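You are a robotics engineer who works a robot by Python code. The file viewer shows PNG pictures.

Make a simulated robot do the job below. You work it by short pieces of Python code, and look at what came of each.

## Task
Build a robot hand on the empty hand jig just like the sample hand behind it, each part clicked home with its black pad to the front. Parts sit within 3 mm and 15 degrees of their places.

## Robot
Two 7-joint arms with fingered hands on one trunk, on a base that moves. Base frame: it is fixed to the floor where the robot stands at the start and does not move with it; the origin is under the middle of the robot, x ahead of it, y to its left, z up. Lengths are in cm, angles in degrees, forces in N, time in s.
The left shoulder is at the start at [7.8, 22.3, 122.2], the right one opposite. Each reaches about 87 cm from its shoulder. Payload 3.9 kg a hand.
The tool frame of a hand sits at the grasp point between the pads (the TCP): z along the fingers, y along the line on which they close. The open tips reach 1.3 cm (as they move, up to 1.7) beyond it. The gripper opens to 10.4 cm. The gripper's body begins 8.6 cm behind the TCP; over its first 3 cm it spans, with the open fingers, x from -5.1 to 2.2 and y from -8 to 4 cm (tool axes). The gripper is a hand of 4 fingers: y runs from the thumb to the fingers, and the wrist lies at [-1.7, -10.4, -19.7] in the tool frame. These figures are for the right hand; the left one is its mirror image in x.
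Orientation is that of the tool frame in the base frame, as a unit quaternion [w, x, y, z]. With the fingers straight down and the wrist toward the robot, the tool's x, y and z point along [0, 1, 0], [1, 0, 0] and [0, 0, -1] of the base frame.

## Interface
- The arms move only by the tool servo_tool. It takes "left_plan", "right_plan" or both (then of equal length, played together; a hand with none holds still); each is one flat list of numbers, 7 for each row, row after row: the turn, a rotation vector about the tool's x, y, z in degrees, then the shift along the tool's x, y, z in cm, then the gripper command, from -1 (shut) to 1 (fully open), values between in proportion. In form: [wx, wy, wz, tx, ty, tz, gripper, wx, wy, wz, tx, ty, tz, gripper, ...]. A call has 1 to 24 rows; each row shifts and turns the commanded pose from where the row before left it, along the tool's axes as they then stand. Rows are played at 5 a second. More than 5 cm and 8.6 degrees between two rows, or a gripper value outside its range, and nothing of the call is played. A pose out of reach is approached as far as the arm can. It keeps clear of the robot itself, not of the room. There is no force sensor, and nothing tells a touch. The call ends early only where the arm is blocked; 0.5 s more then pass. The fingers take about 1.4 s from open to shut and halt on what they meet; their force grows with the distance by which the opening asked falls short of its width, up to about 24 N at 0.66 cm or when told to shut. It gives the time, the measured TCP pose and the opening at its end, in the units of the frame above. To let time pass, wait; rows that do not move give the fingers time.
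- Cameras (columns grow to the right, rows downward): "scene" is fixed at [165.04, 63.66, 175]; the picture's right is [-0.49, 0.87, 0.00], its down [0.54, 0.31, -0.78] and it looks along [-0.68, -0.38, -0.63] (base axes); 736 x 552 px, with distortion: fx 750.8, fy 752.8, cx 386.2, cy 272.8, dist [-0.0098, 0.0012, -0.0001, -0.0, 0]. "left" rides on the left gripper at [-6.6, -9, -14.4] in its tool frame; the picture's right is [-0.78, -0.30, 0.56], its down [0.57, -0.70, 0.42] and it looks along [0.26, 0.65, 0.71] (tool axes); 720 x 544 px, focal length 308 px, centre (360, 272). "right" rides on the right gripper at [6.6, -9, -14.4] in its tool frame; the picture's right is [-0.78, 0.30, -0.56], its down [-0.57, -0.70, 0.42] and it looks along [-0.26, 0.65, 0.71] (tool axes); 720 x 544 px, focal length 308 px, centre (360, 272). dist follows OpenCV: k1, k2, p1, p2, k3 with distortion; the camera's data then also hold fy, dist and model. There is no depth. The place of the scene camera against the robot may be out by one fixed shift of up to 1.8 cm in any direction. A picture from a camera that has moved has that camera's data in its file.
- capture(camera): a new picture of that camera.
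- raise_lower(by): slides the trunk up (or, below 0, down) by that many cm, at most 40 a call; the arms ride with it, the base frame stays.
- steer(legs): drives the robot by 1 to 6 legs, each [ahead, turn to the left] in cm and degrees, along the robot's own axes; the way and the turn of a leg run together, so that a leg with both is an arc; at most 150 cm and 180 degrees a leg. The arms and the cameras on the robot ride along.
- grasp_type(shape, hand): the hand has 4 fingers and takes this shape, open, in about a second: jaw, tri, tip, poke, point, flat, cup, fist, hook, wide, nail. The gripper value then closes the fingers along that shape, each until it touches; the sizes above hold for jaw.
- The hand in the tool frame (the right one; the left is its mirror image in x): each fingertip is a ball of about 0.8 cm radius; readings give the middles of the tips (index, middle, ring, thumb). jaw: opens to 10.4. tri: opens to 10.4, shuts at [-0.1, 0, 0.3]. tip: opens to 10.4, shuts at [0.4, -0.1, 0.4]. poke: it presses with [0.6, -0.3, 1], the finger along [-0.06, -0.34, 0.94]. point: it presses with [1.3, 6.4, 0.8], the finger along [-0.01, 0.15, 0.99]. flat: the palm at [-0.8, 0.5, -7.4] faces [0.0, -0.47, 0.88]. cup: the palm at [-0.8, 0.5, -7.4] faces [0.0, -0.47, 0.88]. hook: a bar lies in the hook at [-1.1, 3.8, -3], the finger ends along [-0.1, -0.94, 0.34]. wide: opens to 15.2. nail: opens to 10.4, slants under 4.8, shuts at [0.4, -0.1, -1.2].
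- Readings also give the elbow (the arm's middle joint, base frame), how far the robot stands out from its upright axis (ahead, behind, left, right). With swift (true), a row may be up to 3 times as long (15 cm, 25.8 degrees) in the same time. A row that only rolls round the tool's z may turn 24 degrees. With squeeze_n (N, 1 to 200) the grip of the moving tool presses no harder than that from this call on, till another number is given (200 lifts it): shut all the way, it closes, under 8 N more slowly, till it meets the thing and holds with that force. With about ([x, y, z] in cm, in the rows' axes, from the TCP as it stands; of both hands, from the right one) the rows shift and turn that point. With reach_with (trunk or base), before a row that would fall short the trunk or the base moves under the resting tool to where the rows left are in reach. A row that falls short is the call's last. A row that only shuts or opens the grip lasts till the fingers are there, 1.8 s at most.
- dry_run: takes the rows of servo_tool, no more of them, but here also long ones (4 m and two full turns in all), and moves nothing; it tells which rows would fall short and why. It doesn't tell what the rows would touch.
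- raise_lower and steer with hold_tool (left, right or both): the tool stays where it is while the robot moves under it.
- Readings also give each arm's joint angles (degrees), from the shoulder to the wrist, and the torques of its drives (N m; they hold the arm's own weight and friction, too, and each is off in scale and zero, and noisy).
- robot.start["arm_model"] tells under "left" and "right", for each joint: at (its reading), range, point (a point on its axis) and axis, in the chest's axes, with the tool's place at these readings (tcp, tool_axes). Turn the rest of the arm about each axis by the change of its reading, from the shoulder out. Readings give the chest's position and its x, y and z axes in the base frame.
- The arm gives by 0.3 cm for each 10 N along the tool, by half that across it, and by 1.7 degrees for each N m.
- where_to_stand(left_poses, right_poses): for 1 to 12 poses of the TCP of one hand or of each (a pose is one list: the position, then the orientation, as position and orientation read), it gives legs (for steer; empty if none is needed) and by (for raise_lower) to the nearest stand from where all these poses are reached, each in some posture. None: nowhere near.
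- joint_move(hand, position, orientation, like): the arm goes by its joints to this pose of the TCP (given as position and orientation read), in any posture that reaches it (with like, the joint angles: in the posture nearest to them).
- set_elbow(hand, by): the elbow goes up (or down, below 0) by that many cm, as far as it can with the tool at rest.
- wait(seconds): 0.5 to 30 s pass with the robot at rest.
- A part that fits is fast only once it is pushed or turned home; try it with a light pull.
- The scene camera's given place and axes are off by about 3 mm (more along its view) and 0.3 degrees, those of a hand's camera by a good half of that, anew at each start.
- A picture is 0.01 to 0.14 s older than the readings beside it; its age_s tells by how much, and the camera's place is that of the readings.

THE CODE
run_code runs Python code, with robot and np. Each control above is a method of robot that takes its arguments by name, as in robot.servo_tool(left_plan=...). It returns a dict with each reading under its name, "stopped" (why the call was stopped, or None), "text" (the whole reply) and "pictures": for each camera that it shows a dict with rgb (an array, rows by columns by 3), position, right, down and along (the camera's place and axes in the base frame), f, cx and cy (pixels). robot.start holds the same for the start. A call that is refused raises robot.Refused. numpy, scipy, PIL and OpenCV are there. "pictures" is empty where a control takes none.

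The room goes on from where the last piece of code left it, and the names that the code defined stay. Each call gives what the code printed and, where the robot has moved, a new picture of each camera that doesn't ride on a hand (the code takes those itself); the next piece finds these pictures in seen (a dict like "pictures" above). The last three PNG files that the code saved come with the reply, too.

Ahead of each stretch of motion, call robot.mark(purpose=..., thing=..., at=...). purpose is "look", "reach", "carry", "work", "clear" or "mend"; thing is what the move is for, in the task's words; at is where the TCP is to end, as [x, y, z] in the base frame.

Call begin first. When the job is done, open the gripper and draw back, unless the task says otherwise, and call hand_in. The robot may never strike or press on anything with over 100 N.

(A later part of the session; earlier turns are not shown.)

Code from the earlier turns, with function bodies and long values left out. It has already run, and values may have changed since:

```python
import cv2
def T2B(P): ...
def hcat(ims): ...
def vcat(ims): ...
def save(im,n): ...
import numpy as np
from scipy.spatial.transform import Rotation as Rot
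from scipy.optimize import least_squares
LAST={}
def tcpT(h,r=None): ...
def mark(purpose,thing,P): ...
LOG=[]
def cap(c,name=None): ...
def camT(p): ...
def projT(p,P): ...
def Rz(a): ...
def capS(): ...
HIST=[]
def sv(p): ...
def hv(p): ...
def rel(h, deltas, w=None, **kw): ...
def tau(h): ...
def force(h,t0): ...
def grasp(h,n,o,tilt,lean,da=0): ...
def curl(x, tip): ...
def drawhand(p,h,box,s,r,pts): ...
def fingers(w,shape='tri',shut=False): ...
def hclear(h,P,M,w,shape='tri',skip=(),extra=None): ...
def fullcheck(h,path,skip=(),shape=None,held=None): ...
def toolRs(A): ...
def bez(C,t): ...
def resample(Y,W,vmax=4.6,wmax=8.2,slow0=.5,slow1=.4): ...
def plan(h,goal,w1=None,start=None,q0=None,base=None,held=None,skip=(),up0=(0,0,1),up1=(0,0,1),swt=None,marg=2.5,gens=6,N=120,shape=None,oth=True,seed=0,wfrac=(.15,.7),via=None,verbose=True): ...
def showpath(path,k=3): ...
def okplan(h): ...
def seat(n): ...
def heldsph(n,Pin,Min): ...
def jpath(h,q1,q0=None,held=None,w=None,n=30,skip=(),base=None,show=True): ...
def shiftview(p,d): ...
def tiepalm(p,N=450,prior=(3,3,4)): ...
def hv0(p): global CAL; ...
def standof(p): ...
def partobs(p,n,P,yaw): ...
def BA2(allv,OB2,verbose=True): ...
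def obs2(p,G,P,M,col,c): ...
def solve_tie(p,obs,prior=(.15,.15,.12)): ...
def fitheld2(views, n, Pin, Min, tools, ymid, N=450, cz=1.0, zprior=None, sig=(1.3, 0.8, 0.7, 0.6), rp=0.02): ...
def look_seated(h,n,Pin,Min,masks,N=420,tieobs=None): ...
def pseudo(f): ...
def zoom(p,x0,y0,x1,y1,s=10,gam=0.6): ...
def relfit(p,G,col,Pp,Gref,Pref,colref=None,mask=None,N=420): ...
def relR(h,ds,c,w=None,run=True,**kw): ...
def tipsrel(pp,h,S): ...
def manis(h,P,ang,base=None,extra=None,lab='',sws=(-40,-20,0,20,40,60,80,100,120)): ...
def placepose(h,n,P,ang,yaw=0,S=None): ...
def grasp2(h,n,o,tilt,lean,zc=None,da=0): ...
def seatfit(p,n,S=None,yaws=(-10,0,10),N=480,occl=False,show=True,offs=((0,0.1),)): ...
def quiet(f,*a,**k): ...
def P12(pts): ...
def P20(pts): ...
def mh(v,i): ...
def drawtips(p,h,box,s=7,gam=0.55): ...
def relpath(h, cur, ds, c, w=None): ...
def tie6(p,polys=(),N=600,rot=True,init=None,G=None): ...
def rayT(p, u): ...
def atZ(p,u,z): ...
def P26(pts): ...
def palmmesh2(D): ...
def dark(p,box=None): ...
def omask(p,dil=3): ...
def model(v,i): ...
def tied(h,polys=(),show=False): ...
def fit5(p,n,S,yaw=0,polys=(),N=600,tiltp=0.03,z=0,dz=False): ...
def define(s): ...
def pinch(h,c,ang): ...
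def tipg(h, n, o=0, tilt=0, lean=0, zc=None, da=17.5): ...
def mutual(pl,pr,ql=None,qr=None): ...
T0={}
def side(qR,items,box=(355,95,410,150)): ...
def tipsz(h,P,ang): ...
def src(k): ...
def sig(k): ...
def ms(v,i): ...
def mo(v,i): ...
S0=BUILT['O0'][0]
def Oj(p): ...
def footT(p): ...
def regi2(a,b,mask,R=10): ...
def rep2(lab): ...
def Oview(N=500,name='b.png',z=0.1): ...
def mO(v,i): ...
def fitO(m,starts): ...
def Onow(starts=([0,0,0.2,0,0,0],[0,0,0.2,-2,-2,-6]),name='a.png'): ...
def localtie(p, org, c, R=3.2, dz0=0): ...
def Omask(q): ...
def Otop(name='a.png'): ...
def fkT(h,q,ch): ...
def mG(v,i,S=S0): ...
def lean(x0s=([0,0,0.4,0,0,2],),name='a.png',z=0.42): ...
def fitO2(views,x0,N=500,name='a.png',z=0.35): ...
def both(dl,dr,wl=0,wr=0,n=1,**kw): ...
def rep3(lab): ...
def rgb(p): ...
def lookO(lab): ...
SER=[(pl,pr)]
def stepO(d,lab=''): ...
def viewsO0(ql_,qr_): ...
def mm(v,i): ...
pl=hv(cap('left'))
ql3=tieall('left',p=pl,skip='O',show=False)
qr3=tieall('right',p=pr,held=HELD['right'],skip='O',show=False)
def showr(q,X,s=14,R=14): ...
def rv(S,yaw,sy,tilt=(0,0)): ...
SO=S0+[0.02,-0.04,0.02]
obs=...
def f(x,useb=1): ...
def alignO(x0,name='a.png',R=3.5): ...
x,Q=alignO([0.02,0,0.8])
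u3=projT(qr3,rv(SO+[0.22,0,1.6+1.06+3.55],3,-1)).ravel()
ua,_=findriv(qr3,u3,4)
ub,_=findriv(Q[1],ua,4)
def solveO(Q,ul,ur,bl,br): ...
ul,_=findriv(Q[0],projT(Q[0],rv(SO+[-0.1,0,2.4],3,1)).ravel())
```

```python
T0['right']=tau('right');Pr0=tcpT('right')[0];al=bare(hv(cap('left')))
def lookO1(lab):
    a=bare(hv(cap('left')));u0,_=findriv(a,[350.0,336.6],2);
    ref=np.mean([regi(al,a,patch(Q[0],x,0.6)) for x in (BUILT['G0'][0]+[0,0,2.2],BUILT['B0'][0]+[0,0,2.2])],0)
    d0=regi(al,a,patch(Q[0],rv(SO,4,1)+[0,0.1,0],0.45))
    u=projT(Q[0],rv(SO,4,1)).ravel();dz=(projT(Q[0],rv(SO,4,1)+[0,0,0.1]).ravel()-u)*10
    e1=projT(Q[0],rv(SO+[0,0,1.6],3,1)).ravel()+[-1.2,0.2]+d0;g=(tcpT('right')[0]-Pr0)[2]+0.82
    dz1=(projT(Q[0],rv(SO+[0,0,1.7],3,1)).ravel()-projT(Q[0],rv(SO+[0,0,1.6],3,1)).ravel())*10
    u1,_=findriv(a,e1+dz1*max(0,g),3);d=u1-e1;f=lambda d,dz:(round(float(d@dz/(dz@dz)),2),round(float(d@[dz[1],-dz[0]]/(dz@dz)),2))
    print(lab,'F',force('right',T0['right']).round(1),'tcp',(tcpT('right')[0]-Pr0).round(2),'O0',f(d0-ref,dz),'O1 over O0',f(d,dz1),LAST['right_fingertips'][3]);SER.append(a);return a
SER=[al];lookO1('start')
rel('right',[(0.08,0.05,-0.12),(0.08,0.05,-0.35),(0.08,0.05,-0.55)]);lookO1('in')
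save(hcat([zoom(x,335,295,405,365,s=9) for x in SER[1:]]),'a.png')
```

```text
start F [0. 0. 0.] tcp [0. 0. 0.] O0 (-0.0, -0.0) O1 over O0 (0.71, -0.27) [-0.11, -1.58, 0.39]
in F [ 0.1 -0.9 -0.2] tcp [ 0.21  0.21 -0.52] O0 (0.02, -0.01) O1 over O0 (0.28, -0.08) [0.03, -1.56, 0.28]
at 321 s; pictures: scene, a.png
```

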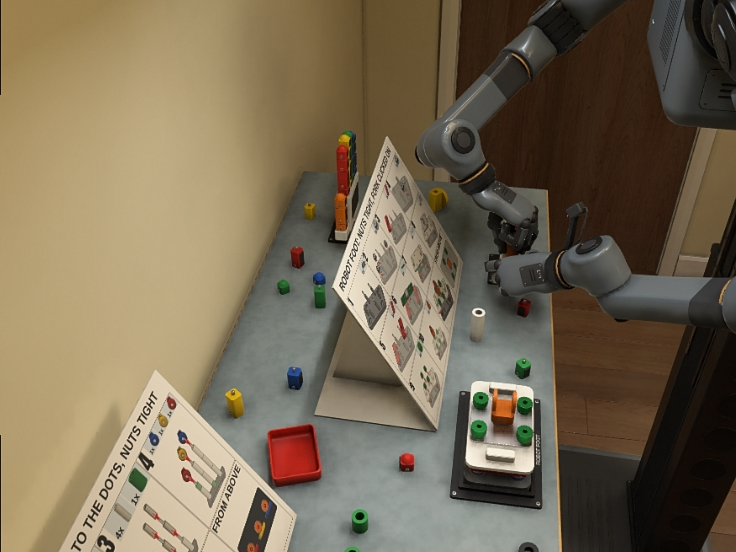

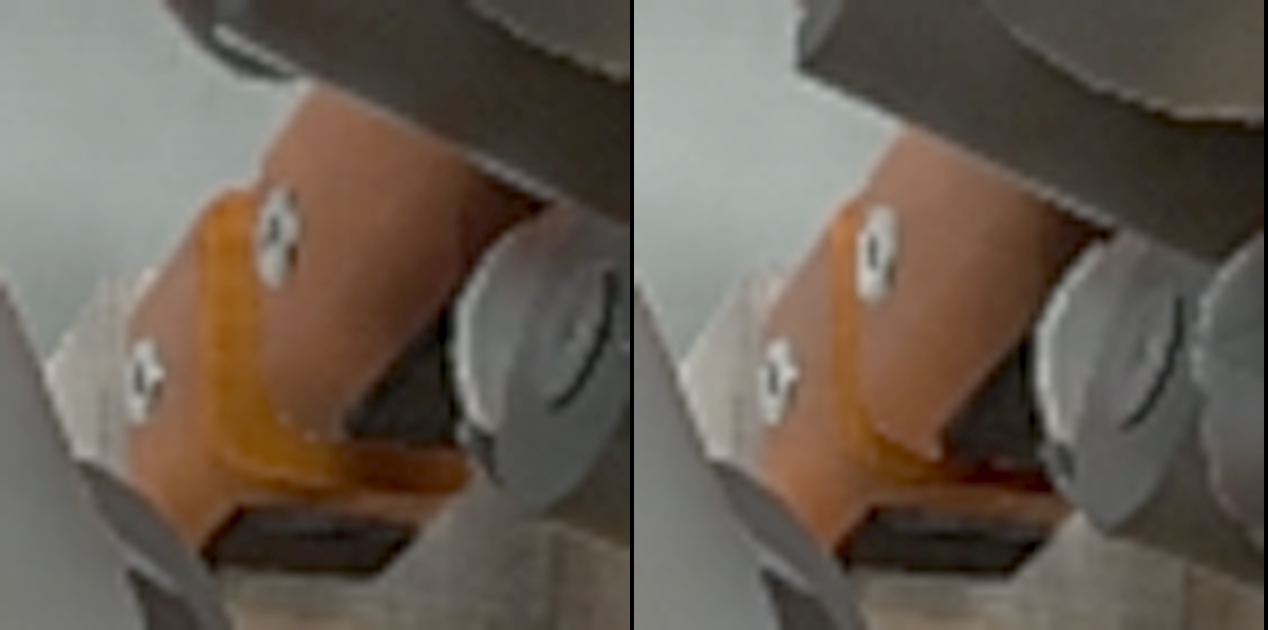

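```python
mark('work','orange thumb segment',tcpT('right')[0]-[0,0,0.3]);lag('right')
for i in range(5):
    rel('right',[(0,0,-0.17)]);lookO1(str(i))
    if force('right',T0['right'])[2]<-10: break
save(hcat([zoom(x,340,305,395,360,s=5) for x in SER[2:]]),'a.png')
```

```text
off aim right [0.13 0.16 0.03];0 F [ 0.3 -0.4  0.1] tcp [ 0.05  0.25 -0.61] O0 (0.01, -0.01) O1 over O0 (0.07, -0.02) [0.03, -1.56, 0.28]
1 F [-0.2 -0.1 -2. ] tcp [ 0.1   0.08 -0.68] O0 (0.05, 0.0) O1 over O0 (0.04, -0.02) [0.03, -1.56, 0.28]
2 F [-0.6  0.9 -4.7] tcp [ 0.05  0.08 -0.74] O0 (0.04, -0.0) O1 over O0 (0.0, -0.13) [0.03, -1.56, 0.28]
3 F [-0.7  2.5 -7. ] tcp [ 0.05  0.12 -0.76] O0 (0.03, -0.05) O1 over O0 (-0.06, -0.05) [0.03, -1.56, 0.28]
4 F [ -0.9   3.7 -10.6] tcp [ 0.21  0.13 -0.93] O0 (0.02, -0.08) O1 over O0 (0.11, -0.08) [0.03, -1.56, 0.28]
at 323 s; pictures: scene, a.png
```

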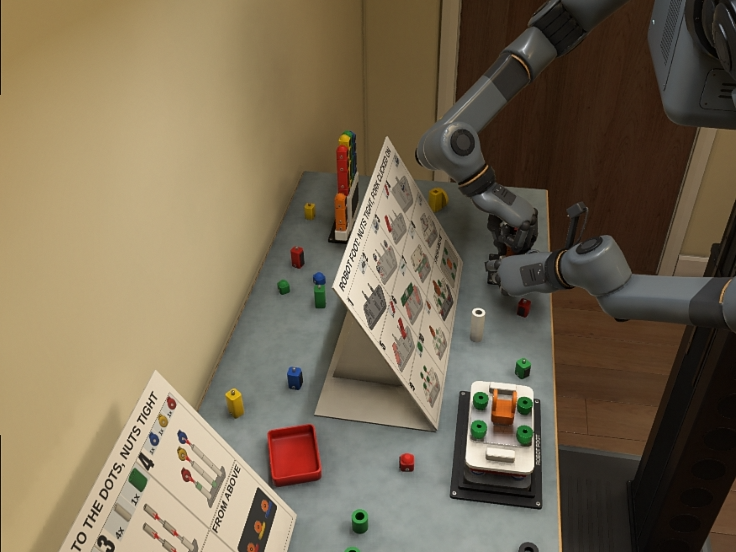

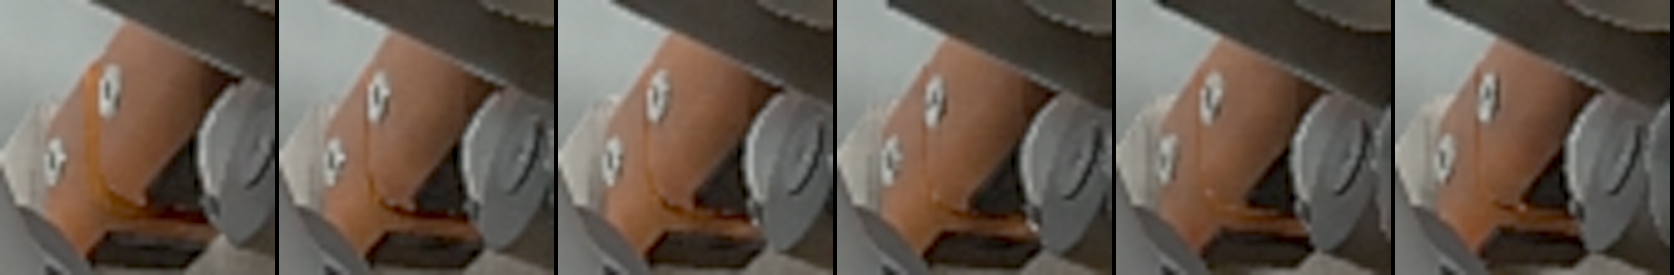

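```python
rel('right',[(0,0,0.2),(0,0,0.38)]);lookO1('ease')
save(vcat([hcat([zoom(x,340,305,395,360,s=10) for x in SER[i:i+2]]) for i in (-5,-3)]+[hcat([zoom(SER[-1],340,305,395,360,s=10)])]),'a.png')
```

```text
ease F [ 0.   1.6 -2.9] tcp [ 0.13  0.09 -0.93] O0 (0.02, -0.04) O1 over O0 (-0.03, -0.02) [0.03, -1.56, 0.28]
at 324 s; pictures: scene, a.png
```

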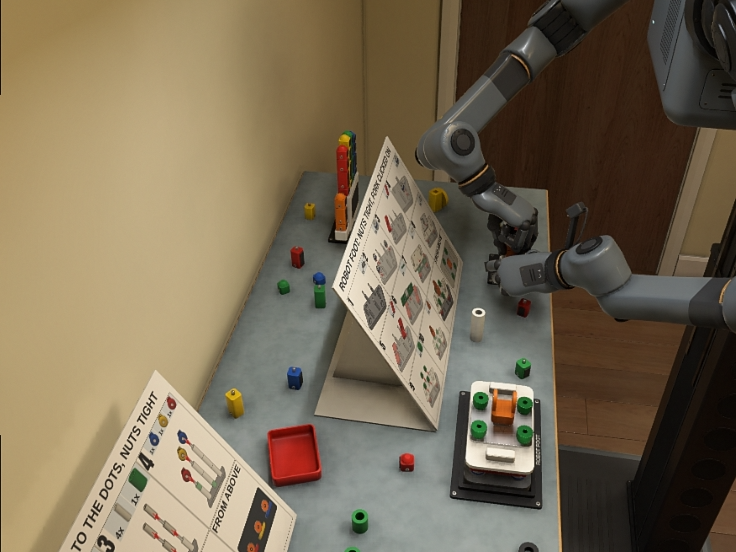

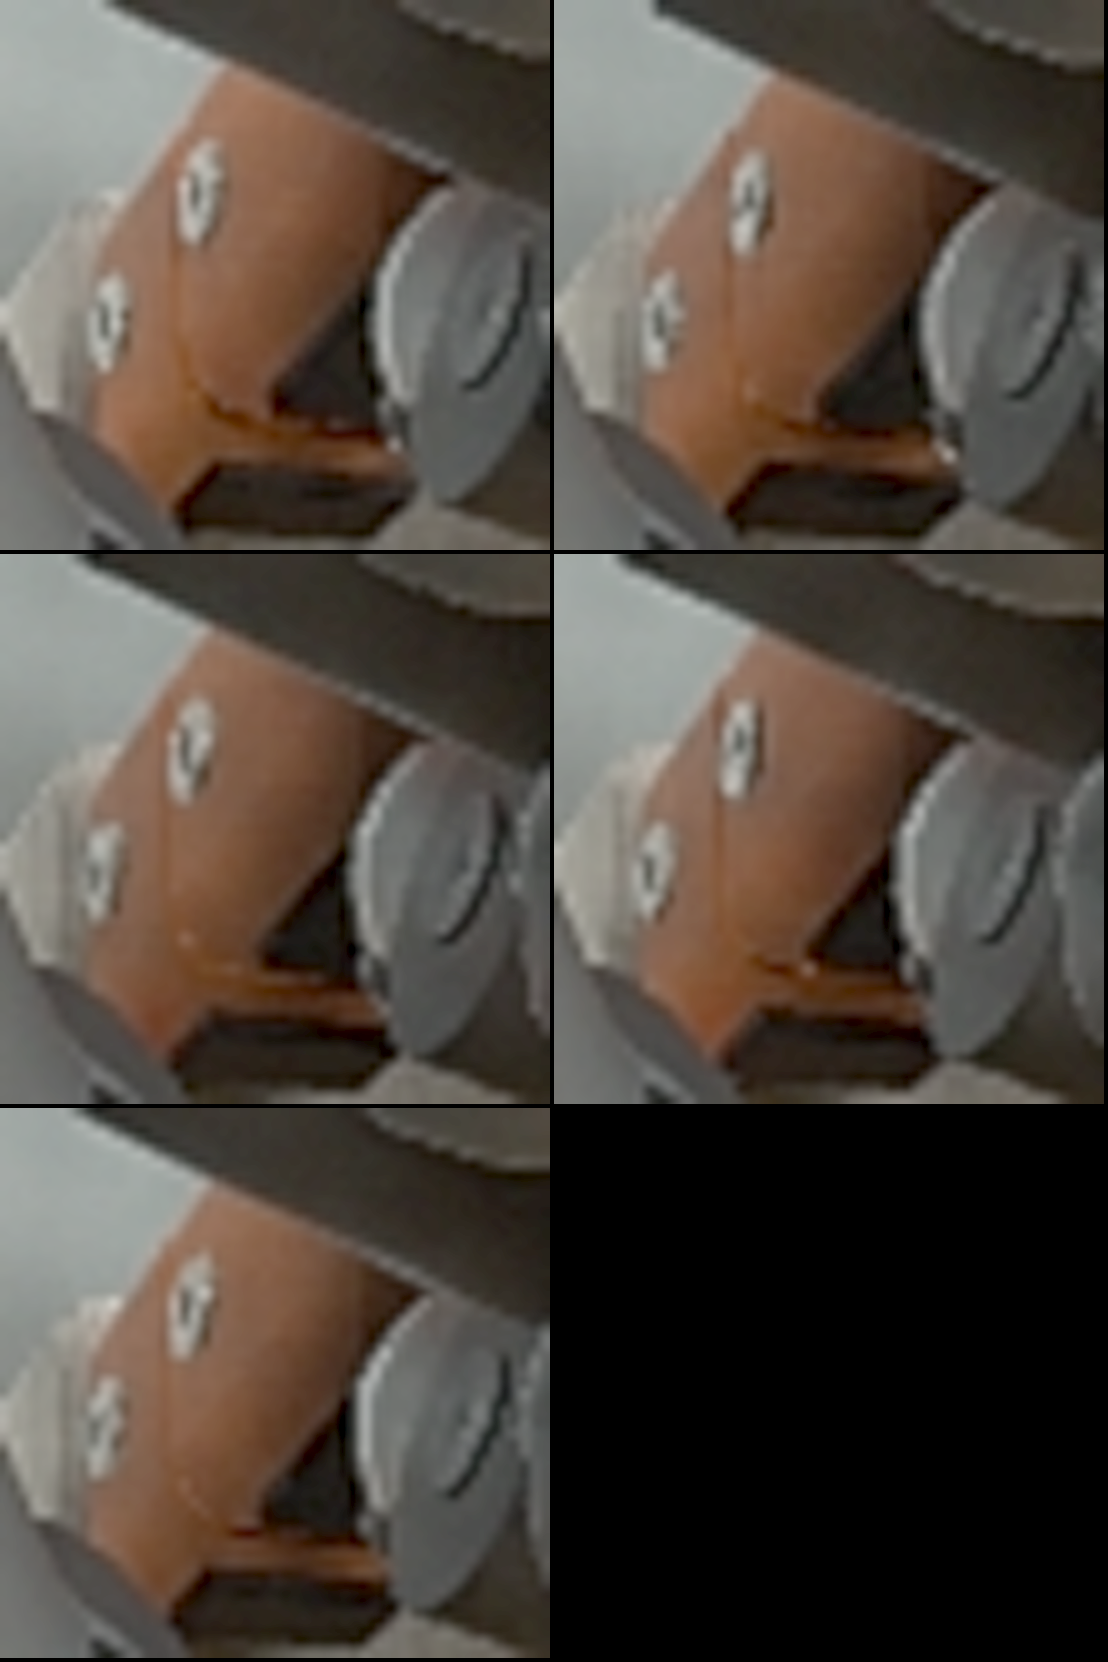

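```python
rel('right',[(0,0,0.05,0),(0,0,0.08,0),(0,0,0.08,0)],squeeze_n=2);lookO1('weak');print(LAST['right_gripper_width'],LAST['right_fingertips'],LAST['t'])
rel('right',[(0,0,0.2),(0,0,0.45)]);lookO1('pull');print(LAST['right_gripper_width'],LAST['right_fingertips'],LAST['t'])
save(hcat([zoom(x,340,305,395,360,s=10) for x in SER[-3:]]),'a.png')
```

```text
weak F [-0.  -0.8 -2.2] tcp [ 0.13  0.16 -0.81] O0 (0.1, 0.04) O1 over O0 (-0.08, -0.06) [0.05, -1.84, 0.32]
1.6 [[0.71, 1.54, 0.45], [-1.1, -0.28, -5.59], [-2.95, -0.44, -6.34], [0.05, -1.84, 0.32]] 324.6
pull F [-0.3 -0.3 -0.2] tcp [-0.    0.08 -0.51] O0 (0.43, 0.04) O1 over O0 (0.36, 0.07) [0.02, -1.82, 0.28]
1.78 [[0.84, 1.54, 0.45], [-1.03, -0.44, -5.14], [-3.01, -0.72, -5.8], [0.02, -1.82, 0.28]] 325.4
at 325 s; pictures: scene, a.png
```

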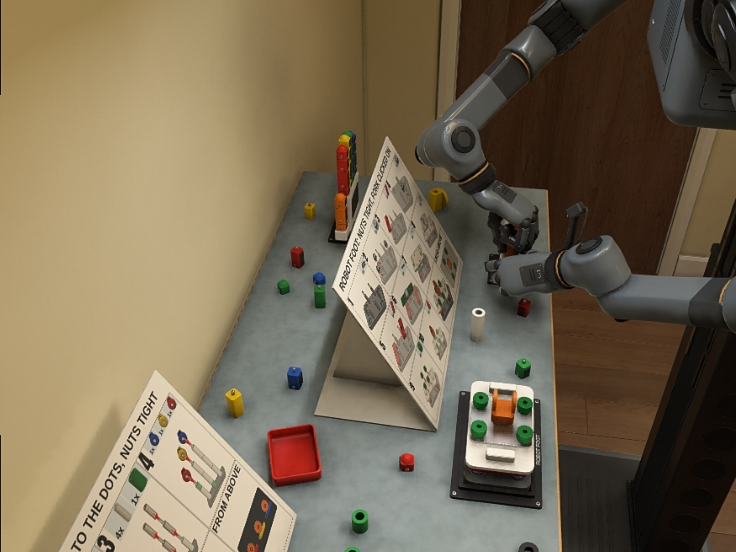

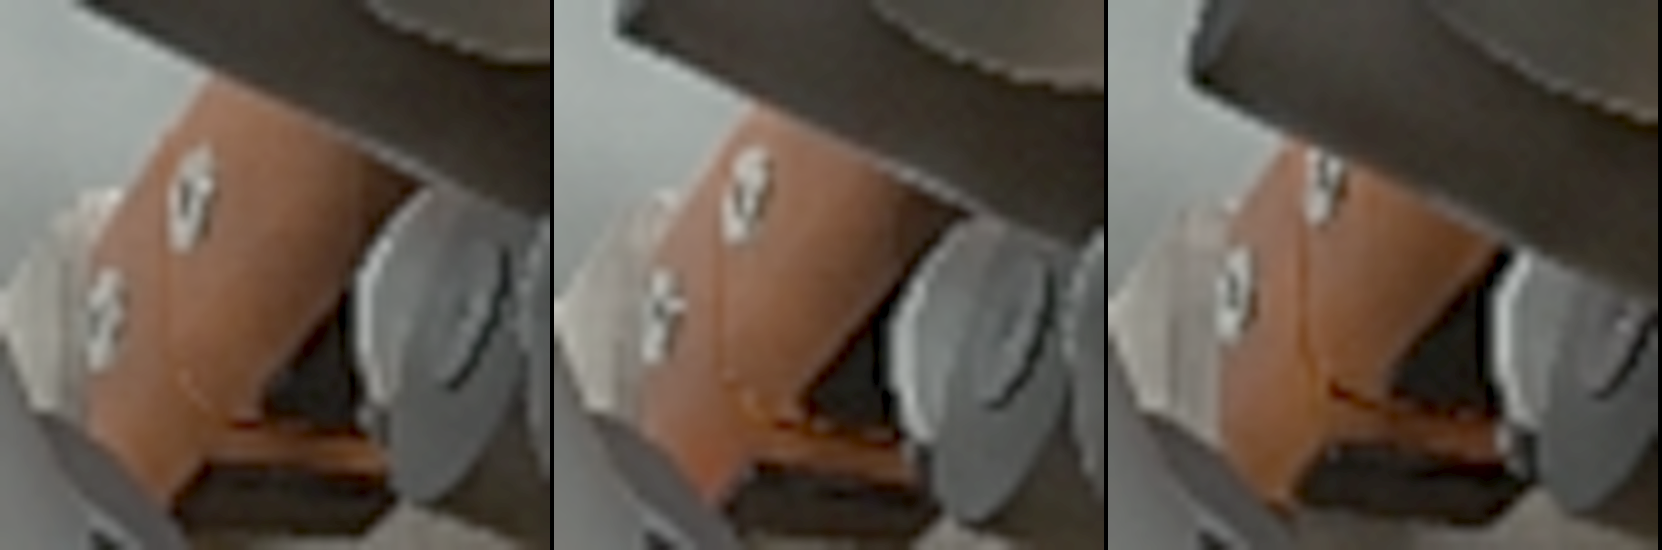

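```python
print(type(HIST),len(HIST),type(LOG),len(LOG))
for x in (HIST[-1:],LOG[-1:]):
    print(str(x)[:1200]);print('..')
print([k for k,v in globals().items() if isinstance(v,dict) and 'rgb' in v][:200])
```

```text
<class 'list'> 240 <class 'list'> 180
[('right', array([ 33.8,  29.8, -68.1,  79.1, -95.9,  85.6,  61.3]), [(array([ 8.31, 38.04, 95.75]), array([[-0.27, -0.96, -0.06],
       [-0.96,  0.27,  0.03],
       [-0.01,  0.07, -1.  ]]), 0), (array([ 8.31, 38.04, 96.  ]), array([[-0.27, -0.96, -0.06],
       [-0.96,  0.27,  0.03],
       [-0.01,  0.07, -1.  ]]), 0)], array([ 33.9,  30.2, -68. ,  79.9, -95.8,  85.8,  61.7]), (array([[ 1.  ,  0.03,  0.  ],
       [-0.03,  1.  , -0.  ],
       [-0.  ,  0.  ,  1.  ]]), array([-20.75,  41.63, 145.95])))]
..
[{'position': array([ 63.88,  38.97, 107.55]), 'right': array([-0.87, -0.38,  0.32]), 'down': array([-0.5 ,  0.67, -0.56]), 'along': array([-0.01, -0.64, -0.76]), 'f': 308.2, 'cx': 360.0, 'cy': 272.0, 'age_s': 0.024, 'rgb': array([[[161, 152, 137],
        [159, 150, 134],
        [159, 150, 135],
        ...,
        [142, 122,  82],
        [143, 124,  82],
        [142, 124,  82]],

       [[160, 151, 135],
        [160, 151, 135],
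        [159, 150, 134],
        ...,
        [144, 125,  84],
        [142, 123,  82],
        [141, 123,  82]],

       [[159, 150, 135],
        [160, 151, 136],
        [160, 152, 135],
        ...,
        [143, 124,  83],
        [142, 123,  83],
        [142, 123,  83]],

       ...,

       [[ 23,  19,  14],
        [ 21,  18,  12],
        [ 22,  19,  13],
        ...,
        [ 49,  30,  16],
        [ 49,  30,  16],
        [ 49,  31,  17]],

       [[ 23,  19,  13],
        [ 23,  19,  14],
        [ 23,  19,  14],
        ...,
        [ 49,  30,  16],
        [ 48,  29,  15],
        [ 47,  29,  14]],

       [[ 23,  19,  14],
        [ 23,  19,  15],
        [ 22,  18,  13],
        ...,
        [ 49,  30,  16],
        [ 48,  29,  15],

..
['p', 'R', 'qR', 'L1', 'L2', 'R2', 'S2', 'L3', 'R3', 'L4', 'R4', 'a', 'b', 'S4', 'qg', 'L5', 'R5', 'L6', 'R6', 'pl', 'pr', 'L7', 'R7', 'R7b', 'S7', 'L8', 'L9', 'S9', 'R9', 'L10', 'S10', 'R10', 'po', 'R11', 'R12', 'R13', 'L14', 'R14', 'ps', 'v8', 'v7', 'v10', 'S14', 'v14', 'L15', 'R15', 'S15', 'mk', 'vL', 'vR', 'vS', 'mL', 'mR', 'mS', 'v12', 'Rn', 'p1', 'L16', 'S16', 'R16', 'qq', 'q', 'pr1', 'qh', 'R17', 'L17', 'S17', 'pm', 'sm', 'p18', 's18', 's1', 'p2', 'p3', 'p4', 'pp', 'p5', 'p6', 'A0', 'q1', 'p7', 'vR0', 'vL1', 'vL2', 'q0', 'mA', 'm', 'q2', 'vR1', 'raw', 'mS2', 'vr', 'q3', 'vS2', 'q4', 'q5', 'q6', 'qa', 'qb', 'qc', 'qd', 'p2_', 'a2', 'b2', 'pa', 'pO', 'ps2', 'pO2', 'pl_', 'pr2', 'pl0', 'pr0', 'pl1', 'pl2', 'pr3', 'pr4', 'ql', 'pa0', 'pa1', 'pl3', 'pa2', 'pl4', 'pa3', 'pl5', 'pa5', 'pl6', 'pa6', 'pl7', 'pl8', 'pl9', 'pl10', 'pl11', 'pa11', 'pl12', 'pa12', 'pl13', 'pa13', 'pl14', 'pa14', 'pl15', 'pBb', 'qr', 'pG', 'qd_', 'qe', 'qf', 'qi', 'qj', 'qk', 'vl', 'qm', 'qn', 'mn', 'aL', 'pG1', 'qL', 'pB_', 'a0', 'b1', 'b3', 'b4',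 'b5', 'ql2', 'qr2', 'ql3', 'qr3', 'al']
at 325 s; pictures: none, as the robot has not moved
```

```python
print(LOG[0].keys())
out=[]
for i,p in enumerate(LOG):
    r=p.get('read')
    out.append(f"{i}:{p.get('cam','?')[0]}{r['t']:.0f}" if r else f"{i}:?")
print(' '.join(out))
L=[]
for k,v in list(globals().items()):
    if isinstance(v,dict) and 'rgb' in v and 'read' in v and v['read']:
        try:
            c=camT(v);u=projT(v,np.array([40.9,29.1,95.]));z=(T2B(np.array([40.9,29.1,95.]))-v['position'])@v['along']
            L.append((round(v['read']['t']),k,v.get('cam','?')[0],c.round(0).tolist(),bool(z>0 and 0<u[0]<720 and 0<u[1]<544),round(float(np.linalg.norm(c-[40.9,29.1,95.])))))
        except Exception as e: pass
L.sort()
print([(a,b,c,f) for a,b,c,d,e,f in L if e and f<50])
```

```text
dict_keys(['position', 'right', 'down', 'along', 'f', 'cx', 'cy', 'age_s', 'rgb', 'cam', 'read'])
0:r206 1:l206 2:l206 3:l207 4:r207 5:l207 6:r207 7:l208 8:r208 9:l209 10:r209 11:l210 12:r210 13:l210 14:r210 15:l210 16:r210 17:l212 18:r212 19:l212 20:r212 21:l213 22:l215 23:l215 24:r215 25:r215 26:r217 27:l217 28:l218 29:l219 30:r219 31:l220 32:r220 33:r220 34:l222 35:r222 36:l223 37:r223 38:l224 39:r224 40:l224 41:r224 42:r224 43:l225 44:r225 45:l226 46:l226 47:l226 48:r226 49:l227 50:l227 51:r227 52:l229 53:r229 54:l231 55:l231 56:l233 57:l237 58:r237 59:l237 60:l238 61:l238 62:l238 63:l239 64:l240 65:l242 66:l242 67:l243 68:l243 69:l245 70:l245 71:l246 72:l247 73:l248 74:l248 75:l249 76:l250 77:l251 78:l252 79:l254 80:l258 81:l258 82:l258 83:l260 84:l261 85:l262 86:l263 87:l264 88:l266 89:l268 90:l268 91:l272 92:l272 93:l273 94:l274 95:l275 96:l275 97:l276 98:r276 99:r277 100:r278 101:r278 102:r288 103:l288 104:r289 105:l289 106:r290 107:l290 108:l290 109:l290 110:l291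 111:l291 112:l292 113:l292 114:l294 115:l294 116:l296 117:r296 118:l297 119:r297 120:r299 121:r300 122:l300 123:r300 124:s300 125:l302 126:r302 127:l304 128:r304 129:l304 130:r304 131:r304 132:r305 133:r306 134:r306 135:r307 136:r307 137:l308 138:r308 139:l308 140:r308 141:l309 142:r309 143:l309 144:r309 145:l310 146:r310 147:l310 148:r310 149:l311 150:r311 151:l311 152:r311 153:l313 154:r313 155:l314 156:r314 157:l315 158:r315 159:l316 160:r316 161:r318 162:l318 163:r319 164:l319 165:l319 166:r319 167:l320 168:r320 169:l320 170:l320 171:l320 172:l321 173:l322 174:l322 175:l323 176:l323 177:l324 178:l325 179:l325
[(0, 'R', 'r', 39), (29, 'L5', 'l', 48), (29, 'R5', 'r', 43), (32, 'R6', 'r', 40), (33, 'R7', 'r', 34), (33, 'R7b', 'r', 34), (36, 'R9', 'r', 34), (41, 'R10', 'r', 33), (41, 'po', 'r', 33), (43, 'R11', 'r', 32), (44, 'R12', 'r', 32), (44, 'v12', 'r', 32), (46, 'R13', 'r', 38), (48, 'L14', 'l', 49), (48, 'R14', 'r', 45), (48, 'v14', 'l', 49), (53, 'R15', 'r', 45), (65, 'R16', 'r', 45), (65, 'Rn', 'r', 45), (76, 'R17', 'r', 48), (76, 'pm', 'r', 48), (78, 'p18', 'r', 47), (82, 'p4', 'r', 47), (84, 'p5', 'r', 45), (85, 'p6', 'r', 42), (97, 'vL1', 'l', 42), (98, 'vL2', 'l', 42), (99, 'mA', 'l', 42), (105, 'mk', 'l', 42), (105, 'q4', 'l', 42), (105, 'raw', 'l', 42), (110, 'q6', 'l', 42), (175, 'vL', 'l', 37), (175, 'vR', 'r', 35), (177, 'pO', 'r', 33), (179, 'pO2', 'r', 32), (179, 'pp', 'l', 6), (182, 'pl_', 'l', 37), (192, 'pr0', 'r', 41), (194, 'pr1', 'r', 41), (195, 'pr2', 'r', 41), (196, 'pr3', 'r', 41), (197, 'pr4', 'r', 41), (207, 'pa0', 'r', 46), (209, 'pa1', 'r', 46), (210, 'pa2', 'r', 46), (210, 'pa3', 'r', 46), (212, 'pa5', 'r', 46), (212, 'pa6', 'r', 46), (219, 'pa11', 'r', 46), (220, 'pa12', 'r', 47), (222, 'A0', 'r', 46), (224, 'pa13', 'r', 46), (225, 'pa14',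 'r', 46), (238, 'q0', 'l', 43), (239, 'q1', 'l', 43), (245, 'qd_', 'l', 41), (249, 'qg', 'l', 41), (251, 'qd', 'l', 42), (252, 'qe', 'l', 42), (254, 'qh', 'l', 42), (258, 'qi', 'l', 44), (260, 'qj', 'l', 43), (261, 'qk', 'l', 43), (263, 'qm', 'l', 43), (264, 'mn', 'l', 44), (264, 'qn', 'l', 44), (268, 'm', 'l', 42), (290, 'aL', 'l', 45), (291, 'pG1', 'l', 45), (296, 'mL', 'l', 44), (297, 'qL', 'l', 44), (308, 'ql', 'l', 44), (313, 'ql2', 'l', 44), (313, 'vl', 'l', 44), (315, 'a', 'l', 44), (316, 'a2', 'l', 44), (319, 'pl', 'l', 44), (319, 'ql3', 'l', 44), (320, 'al', 'l', 44), (325, 'p', 'l', 45)]
at 325 s; pictures: none, as the robot has not moved
```

```python
ts=[]
for k in ('R','R7','R10','R12','pO2','R13','vR','pr0'):
    v=globals()[k];u=projT(v,np.array([40.9,29.1,94.5]));x,y=int(u[0]),int(u[1]);print(k,camT(v).round(0),x,y)
    x=min(max(x,55),664);y=min(max(y,55),488)
    ts.append(zoom(bare(v),x-55,y-55,x+55,y+55,s=4,gam=0.7))
save(vcat([hcat(ts[:4]),hcat(ts[4:])]),'a.png')
```

```text
R [ 40.  -1. 119.] 236 125
R7 [ 44.  -4. 104.] 496 236
R10 [38. -3. 98.] 468 292
R12 [38. -3. 94.] 487 279
pO2 [ 38.  -2. 100.] 501 162
R13 [ 33.  -5. 108.] 384 285
vR [ 40.  -3. 111.] 413 217
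pr0 [ 19.  -2. 111.] 542 358
at 325 s; pictures: a.png
```

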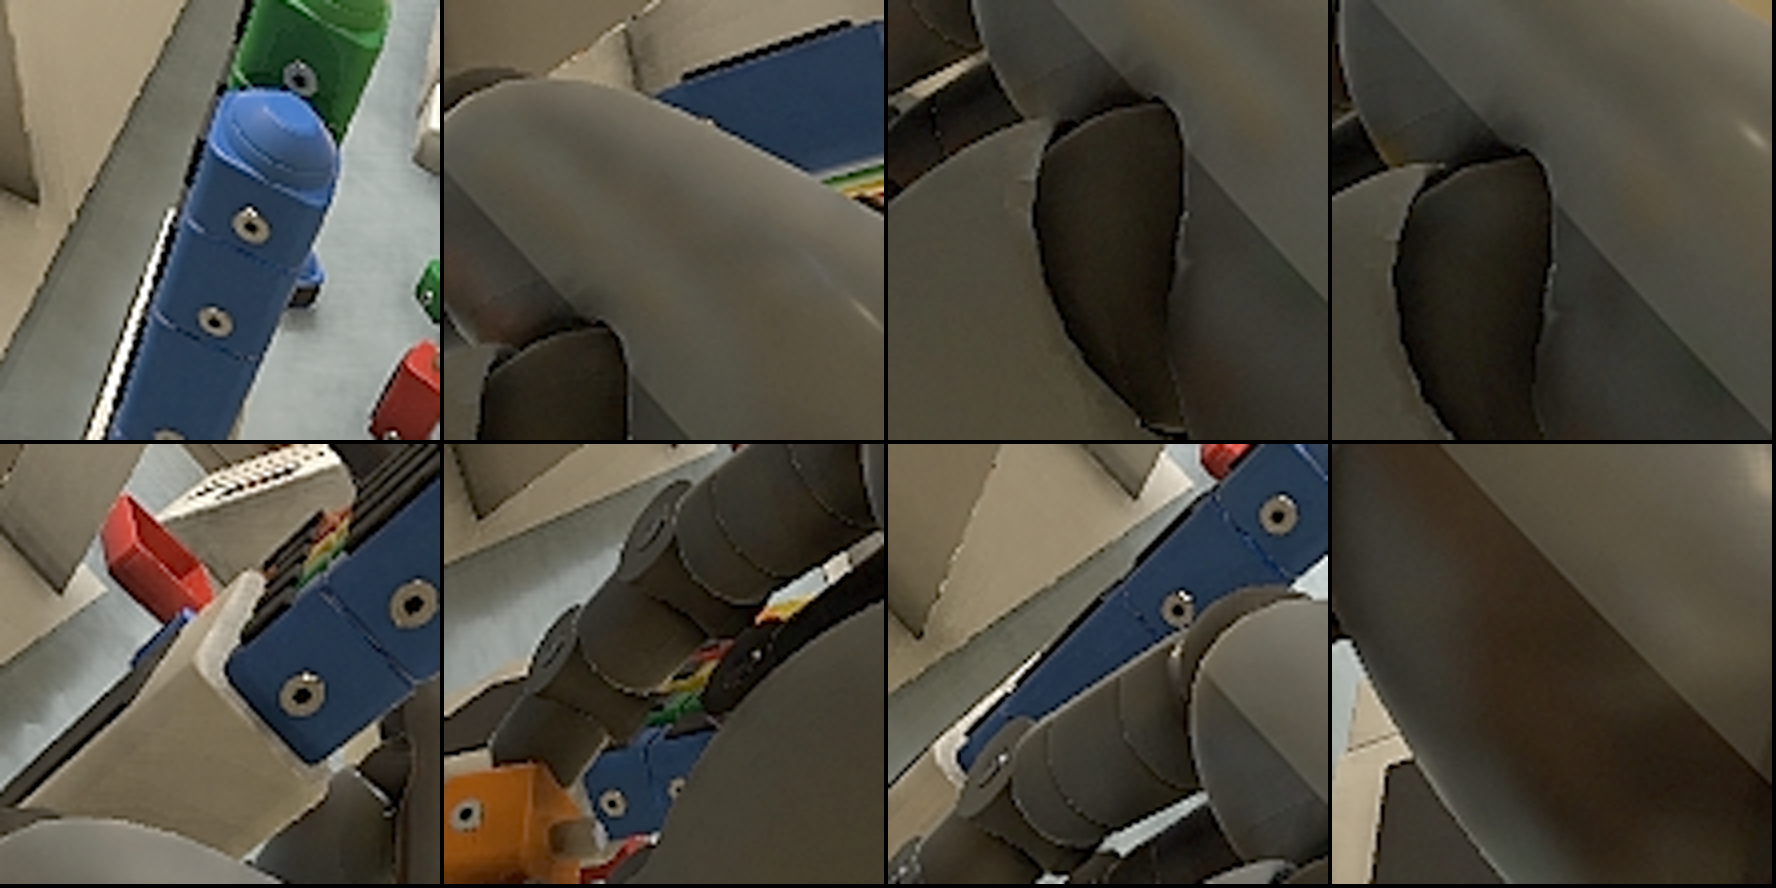

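```python
ss=[capS() for _ in range(6)];s=dict(ss[0]);s['rgb']=np.mean([x['rgb'] for x in ss],0).astype(np.uint8)
ts=[zoom(s,320,180,365,245,s=12,gam=0.8)]
for k in ('vL','pl_','L5','L14','pp'):
    v=globals()[k];u=projT(v,np.array([40.9,29.1,94.5]));x,y=int(u[0]),int(u[1]);print(k,camT(v).round(0),x,y,np.round(v['read']['t']))
    x=min(max(x,40),679);y=min(max(y,65),478)
    ts.append(zoom(bare(v),x-40,y-65,x+40,y+65,s=6,gam=0.7))
save(hcat(ts[:4]),'a.png');save(hcat(ts[4:]),'b.png')
```

```text
vL [ 32.  41. 129.] 554 352 175.0
pl_ [ 32.  41. 130.] 553 355 182.0
L5 [ 20.  51. 133.] 631 50 29.0
L14 [ 24.  50. 136.] 653 87 48.0
pp [37. 32. 98.] 372 259 179.0
at 325 s; pictures: a.png, b.png
```

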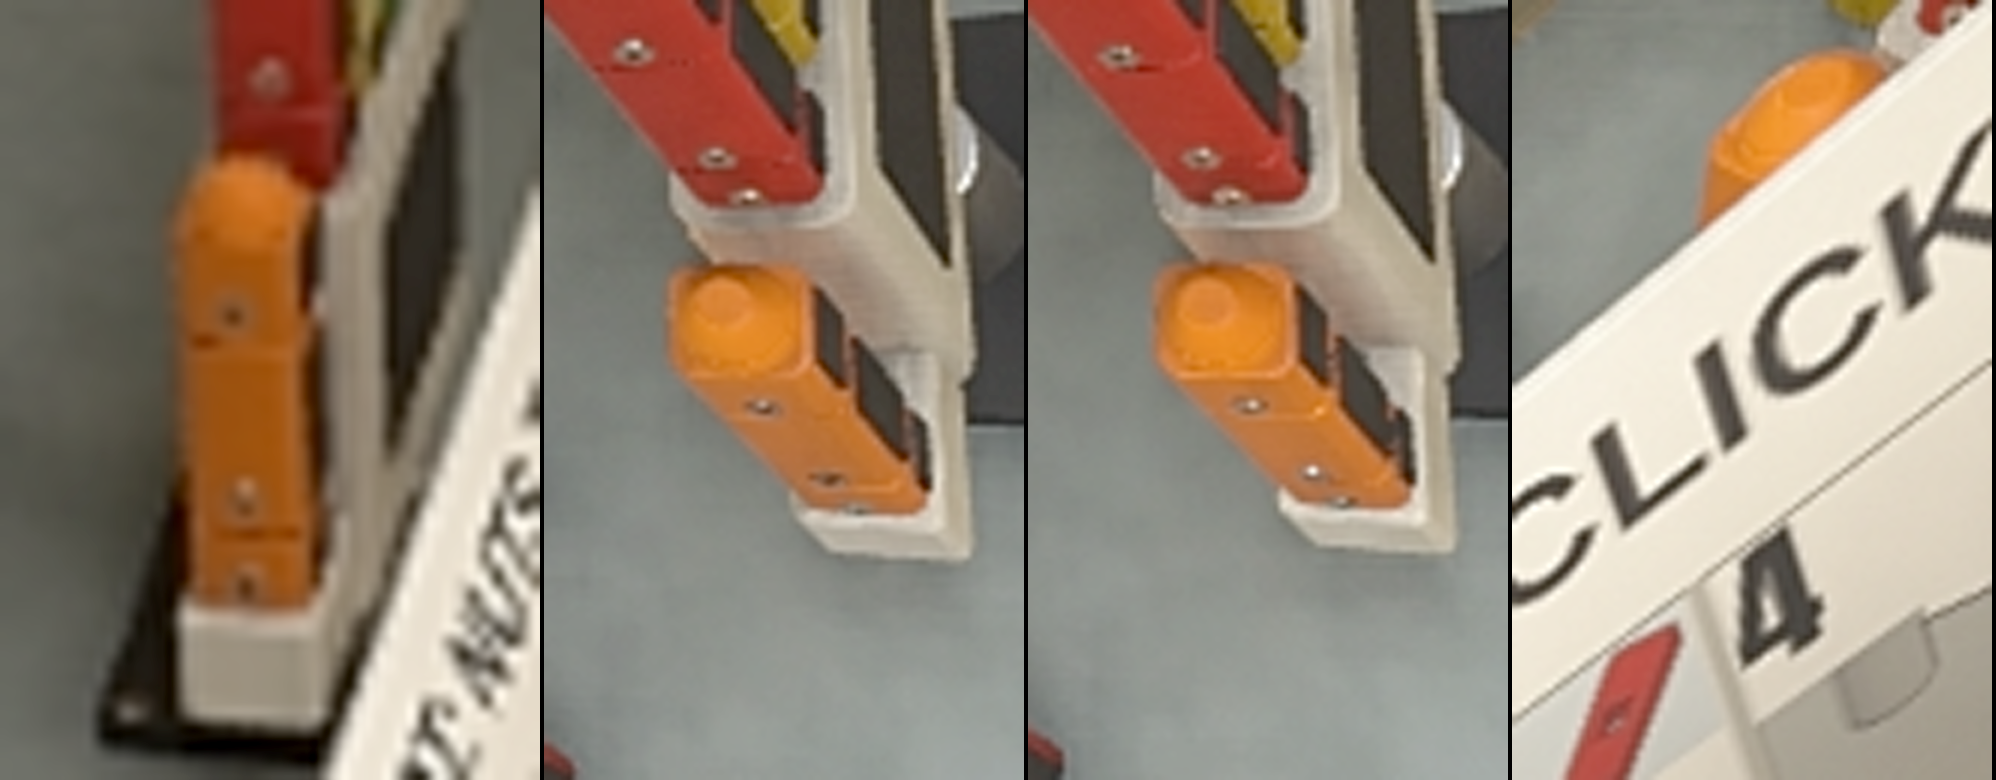

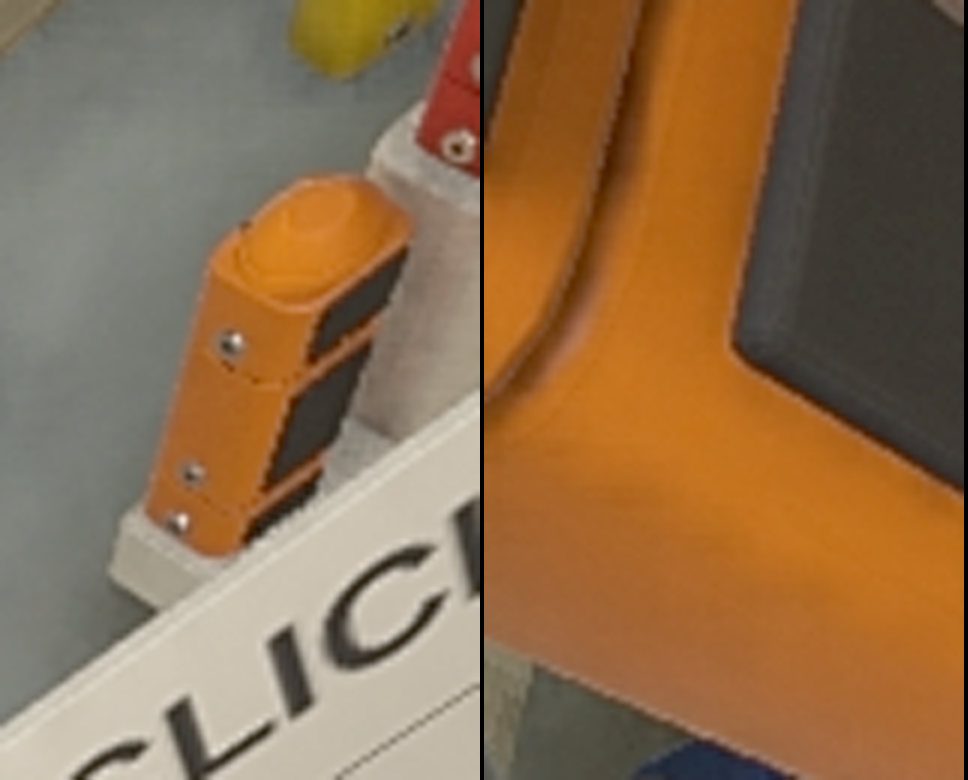

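```python
ts=[];HELD_=dict(HELD);HELD.clear()
for i in (57,60,64,66,70,73,76,79,82,85,89,92,95,97):
    p=hv(dict(LOG[i]));r=p['read']
    u=projT(p,S0+[0,0,1.6]).ravel()
    print(i,r['t'],camT(p).round(1),'R tcp',tcpT('right',r)[0].round(2),r['right_gripper_width'],r['right_shape'])
    x,y=int(u[0]),int(u[1]);t=np.ascontiguousarray(zoom(p,x-32,y-40,x+32,y+30,s=4,gam=0.7));cv2.putText(t,str(i),(4,20),0,0.7,(255,255,255),2);ts.append(t)
HELD.update(HELD_)
save(vcat([hcat(ts[:7]),hcat(ts[7:])]),'a.png')
```

```text
57 236.6 [  0.6  38.2 109.7] R tcp [32.05  4.07 89.41] 3.54 tip
60 237.9 [  0.4  34.2 107.8] R tcp [31.9   4.11 89.3 ] 3.54 tip
64 240.4 [  2.6  31.9 108. ] R tcp [31.9   4.13 89.3 ] 3.54 tip
66 241.8 [  2.3  32.3 107.7] R tcp [31.8   4.17 89.57] 3.54 tip
70 244.7 [  2.3  32.1 109. ] R tcp [31.87  4.06 89.38] 3.54 tip
73 247.5 [  1.8  32.7 107.6] R tcp [31.84  4.04 89.5 ] 3.54 tip
76 250.5 [  2.3  31.5 108.5] R tcp [31.96  4.15 89.27] 3.54 tip
79 254.0 [  1.3  33.5 107.8] R tcp [31.96  4.14 89.27] 3.54 tip
82 258.4 [  1.3  28.7 114.8] R tcp [31.96  4.14 89.27] 3.54 tip
85 262.2 [  2.2  29.3 113.6] R tcp [31.84  4.07 89.39] 3.54 tip
89 268.3 [  1.3  32.  107.6] R tcp [31.9   4.02 89.47] 3.54 tip
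92 272.4 [  1.3  33.1 107.8] R tcp [31.86  4.04 89.49] 3.54 tip
95 274.8 [  1.4  33.3 108. ] R tcp [31.95  3.95 89.44] 3.54 tip
97 275.9 [  1.4  33.3 108.3] R tcp [31.98  3.98 89.42] 3.54 tip
at 325 s; pictures: a.png
```

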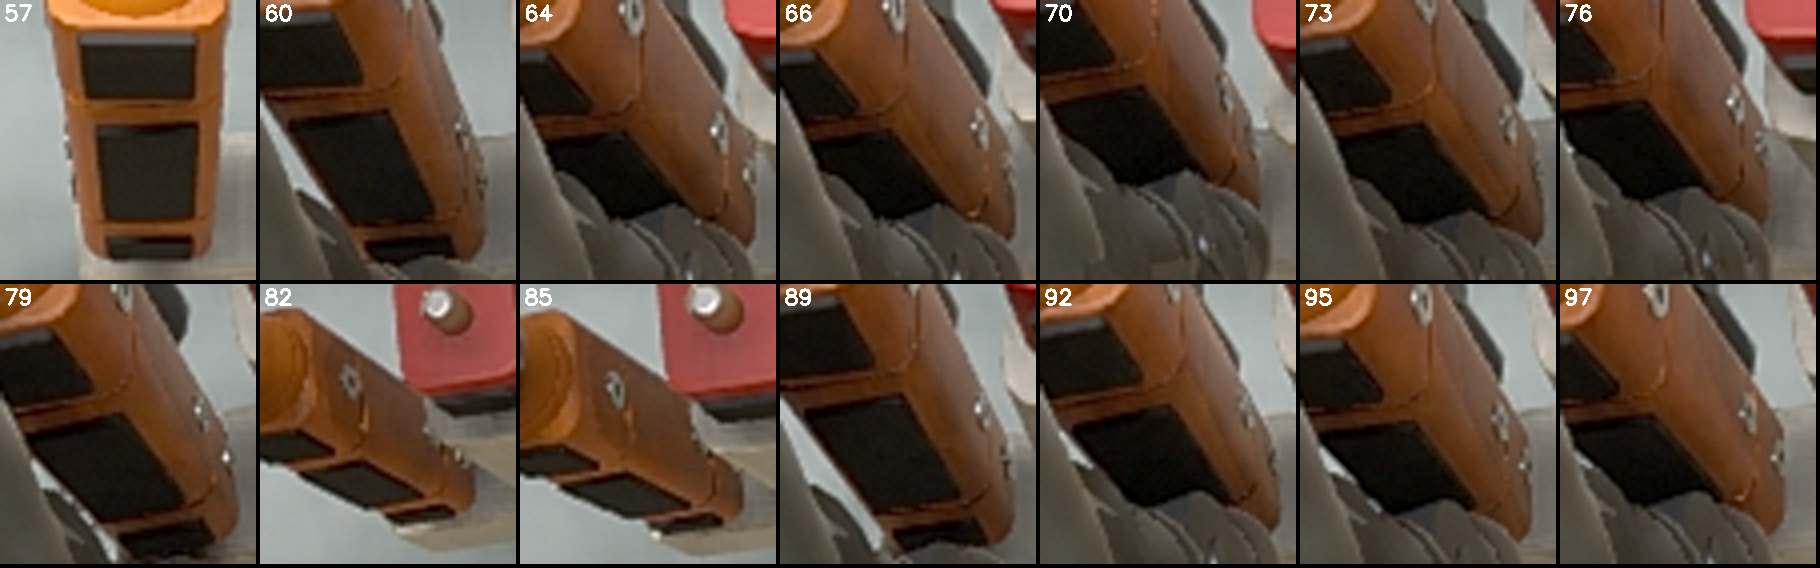

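```python
define('''
def hO(lab,a=None):
    # height of the thumb knuckle and of the long segment from the resting left camera, against the first picture al
    a=a or bare(hv(cap('left')));q=Q[0]
    pts=[np.r_[PALM,0]+[-1.3,y,z] for y,z in ((-3.6,90.6),(3.6,90.6))]+[PT['jfl']]
    ref=np.mean([regi(al,a,patch(q,x,0.6)) for x in (BUILT['G0'][0]+[0,0,2.2],BUILT['B0'][0]+[0,0,2.2],PT['jfl'])],0)
    X=rv(SO,4,1);u=projT(q,X).ravel();dz=(projT(q,X+[0,0,0.1]).ravel()-u)*10
    d0=regi2(al,a,patch(q,X+[0,0.08,0],0.36),R=5)-ref
    Xp=SO+[-1.1,0.45,1.25];up=projT(q,Xp).ravel();dzp=(projT(q,Xp+[0,0,0.1]).ravel()-up)*10
    dp=regi2(al,a,patch(q,Xp+[0,0,-0.35],0.33),R=5)-ref
    f=lambda d,dz:(round(float(d@dz/(dz@dz)),2),round(float(d@[dz[1],-dz[0]]/(dz@dz)),2))
    print(lab,'F',force('right',T0['right']).round(1),'tcp',(tcpT('right')[0]-Pr0).round(2),'O0 rivet',f(d0,dz),'pad',f(dp,dzp),'w',LAST['right_gripper_width'],LAST['right_fingertips'][0],LAST['right_fingertips'][3]);SER.append(a);return a
''')
for i,x in enumerate(list(SER[1:])): hO('old%d'%i,x);SER.pop()
```

```text
old0 F [-0.3 -0.3 -0.2] tcp [-0.    0.08 -0.51] O0 rivet (-0.0, -0.0) pad (-0.0, -0.0) w 1.78 [0.84, 1.54, 0.45] [0.02, -1.82, 0.28]
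old1 F [-0.3 -0.3 -0.2] tcp [-0.    0.08 -0.51] O0 rivet (0.01, -0.01) pad (0.03, -0.02) w 1.78 [0.84, 1.54, 0.45] [0.02, -1.82, 0.28]
old2 F [-0.3 -0.3 -0.2] tcp [-0.    0.08 -0.51] O0 rivet (0.02, -0.01) pad (0.0, 0.0) w 1.78 [0.84, 1.54, 0.45] [0.02, -1.82, 0.28]
old3 F [-0.3 -0.3 -0.2] tcp [-0.    0.08 -0.51] O0 rivet (0.05, 0.01) pad (-0.01, -0.01) w 1.78 [0.84, 1.54, 0.45] [0.02, -1.82, 0.28]
old4 F [-0.3 -0.3 -0.2] tcp [-0.    0.08 -0.51] O0 rivet (0.03, -0.0) pad (0.03, -0.0) w 1.78 [0.84, 1.54, 0.45] [0.02, -1.82, 0.28]
old5 F [-0.3 -0.3 -0.2] tcp [-0.    0.08 -0.51] O0 rivet (0.03, -0.01) pad (0.02, -0.08) w 1.78 [0.84, 1.54, 0.45] [0.02, -1.82, 0.28]
old6 F [-0.3 -0.3 -0.2] tcp [-0.    0.08 -0.51] O0 rivet (0.01, -0.04) pad (0.06, -0.08) w 1.78 [0.84, 1.54, 0.45] [0.02, -1.82, 0.28]
old7 F [-0.3 -0.3 -0.2] tcp [-0.    0.08 -0.51] O0 rivet (0.02, -0.02) pad (-0.01, -0.02) w 1.78 [0.84, 1.54, 0.45] [0.02, -1.82, 0.28]
old8 F [-0.3 -0.3 -0.2] tcp [-0.    0.08 -0.51] O0 rivet (0.08, 0.08) pad (-0.02, 0.05) w 1.78 [0.84, 1.54, 0.45] [0.02, -1.82, 0.28]
old9 F [-0.3 -0.3 -0.2] tcp [-0.    0.08 -0.51] O0 rivet (0.47, 0.03) pad (0.31, 0.05) w 1.78 [0.84, 1.54, 0.45] [0.02, -1.82, 0.28]
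at 325 s; pictures: none, as the robot has not moved
```

```python
mark('mend','orange thumb knuckle',tcpT('right')[0]-[0,0,0.5])
hO('now')
rel('right',[(0.05,0,-0.2),(0.08,0,-0.4)]);hO('down')
rel('right',[(0,0,-0.25)]);hO('down2')
save(hcat([zoom(x,340,305,395,360,s=10) for x in SER[-3:]]),'a.png')
```

```text
now F [-0.3 -0.3 -0.2] tcp [-0.    0.08 -0.51] O0 rivet (0.45, 0.06) pad (0.31, 0.05) w 1.78 [0.84, 1.54, 0.45] [0.02, -1.82, 0.28]
down F [-0.5  0.3 -2.6] tcp [ 0.13  0.1  -0.77] O0 rivet (0.25, 0.07) pad (0.12, 0.06) w 1.83 [0.84, 1.54, 0.45] [0.02, -1.82, 0.28]
down2 F [-1.2 -0.1 -3.5] tcp [ 0.1   0.08 -0.98] O0 rivet (0.2, -0.01) pad (0.04, 0.05) w 1.83 [0.84, 1.54, 0.45] [0.02, -1.82, 0.28]
at 326 s; pictures: scene, a.png
```

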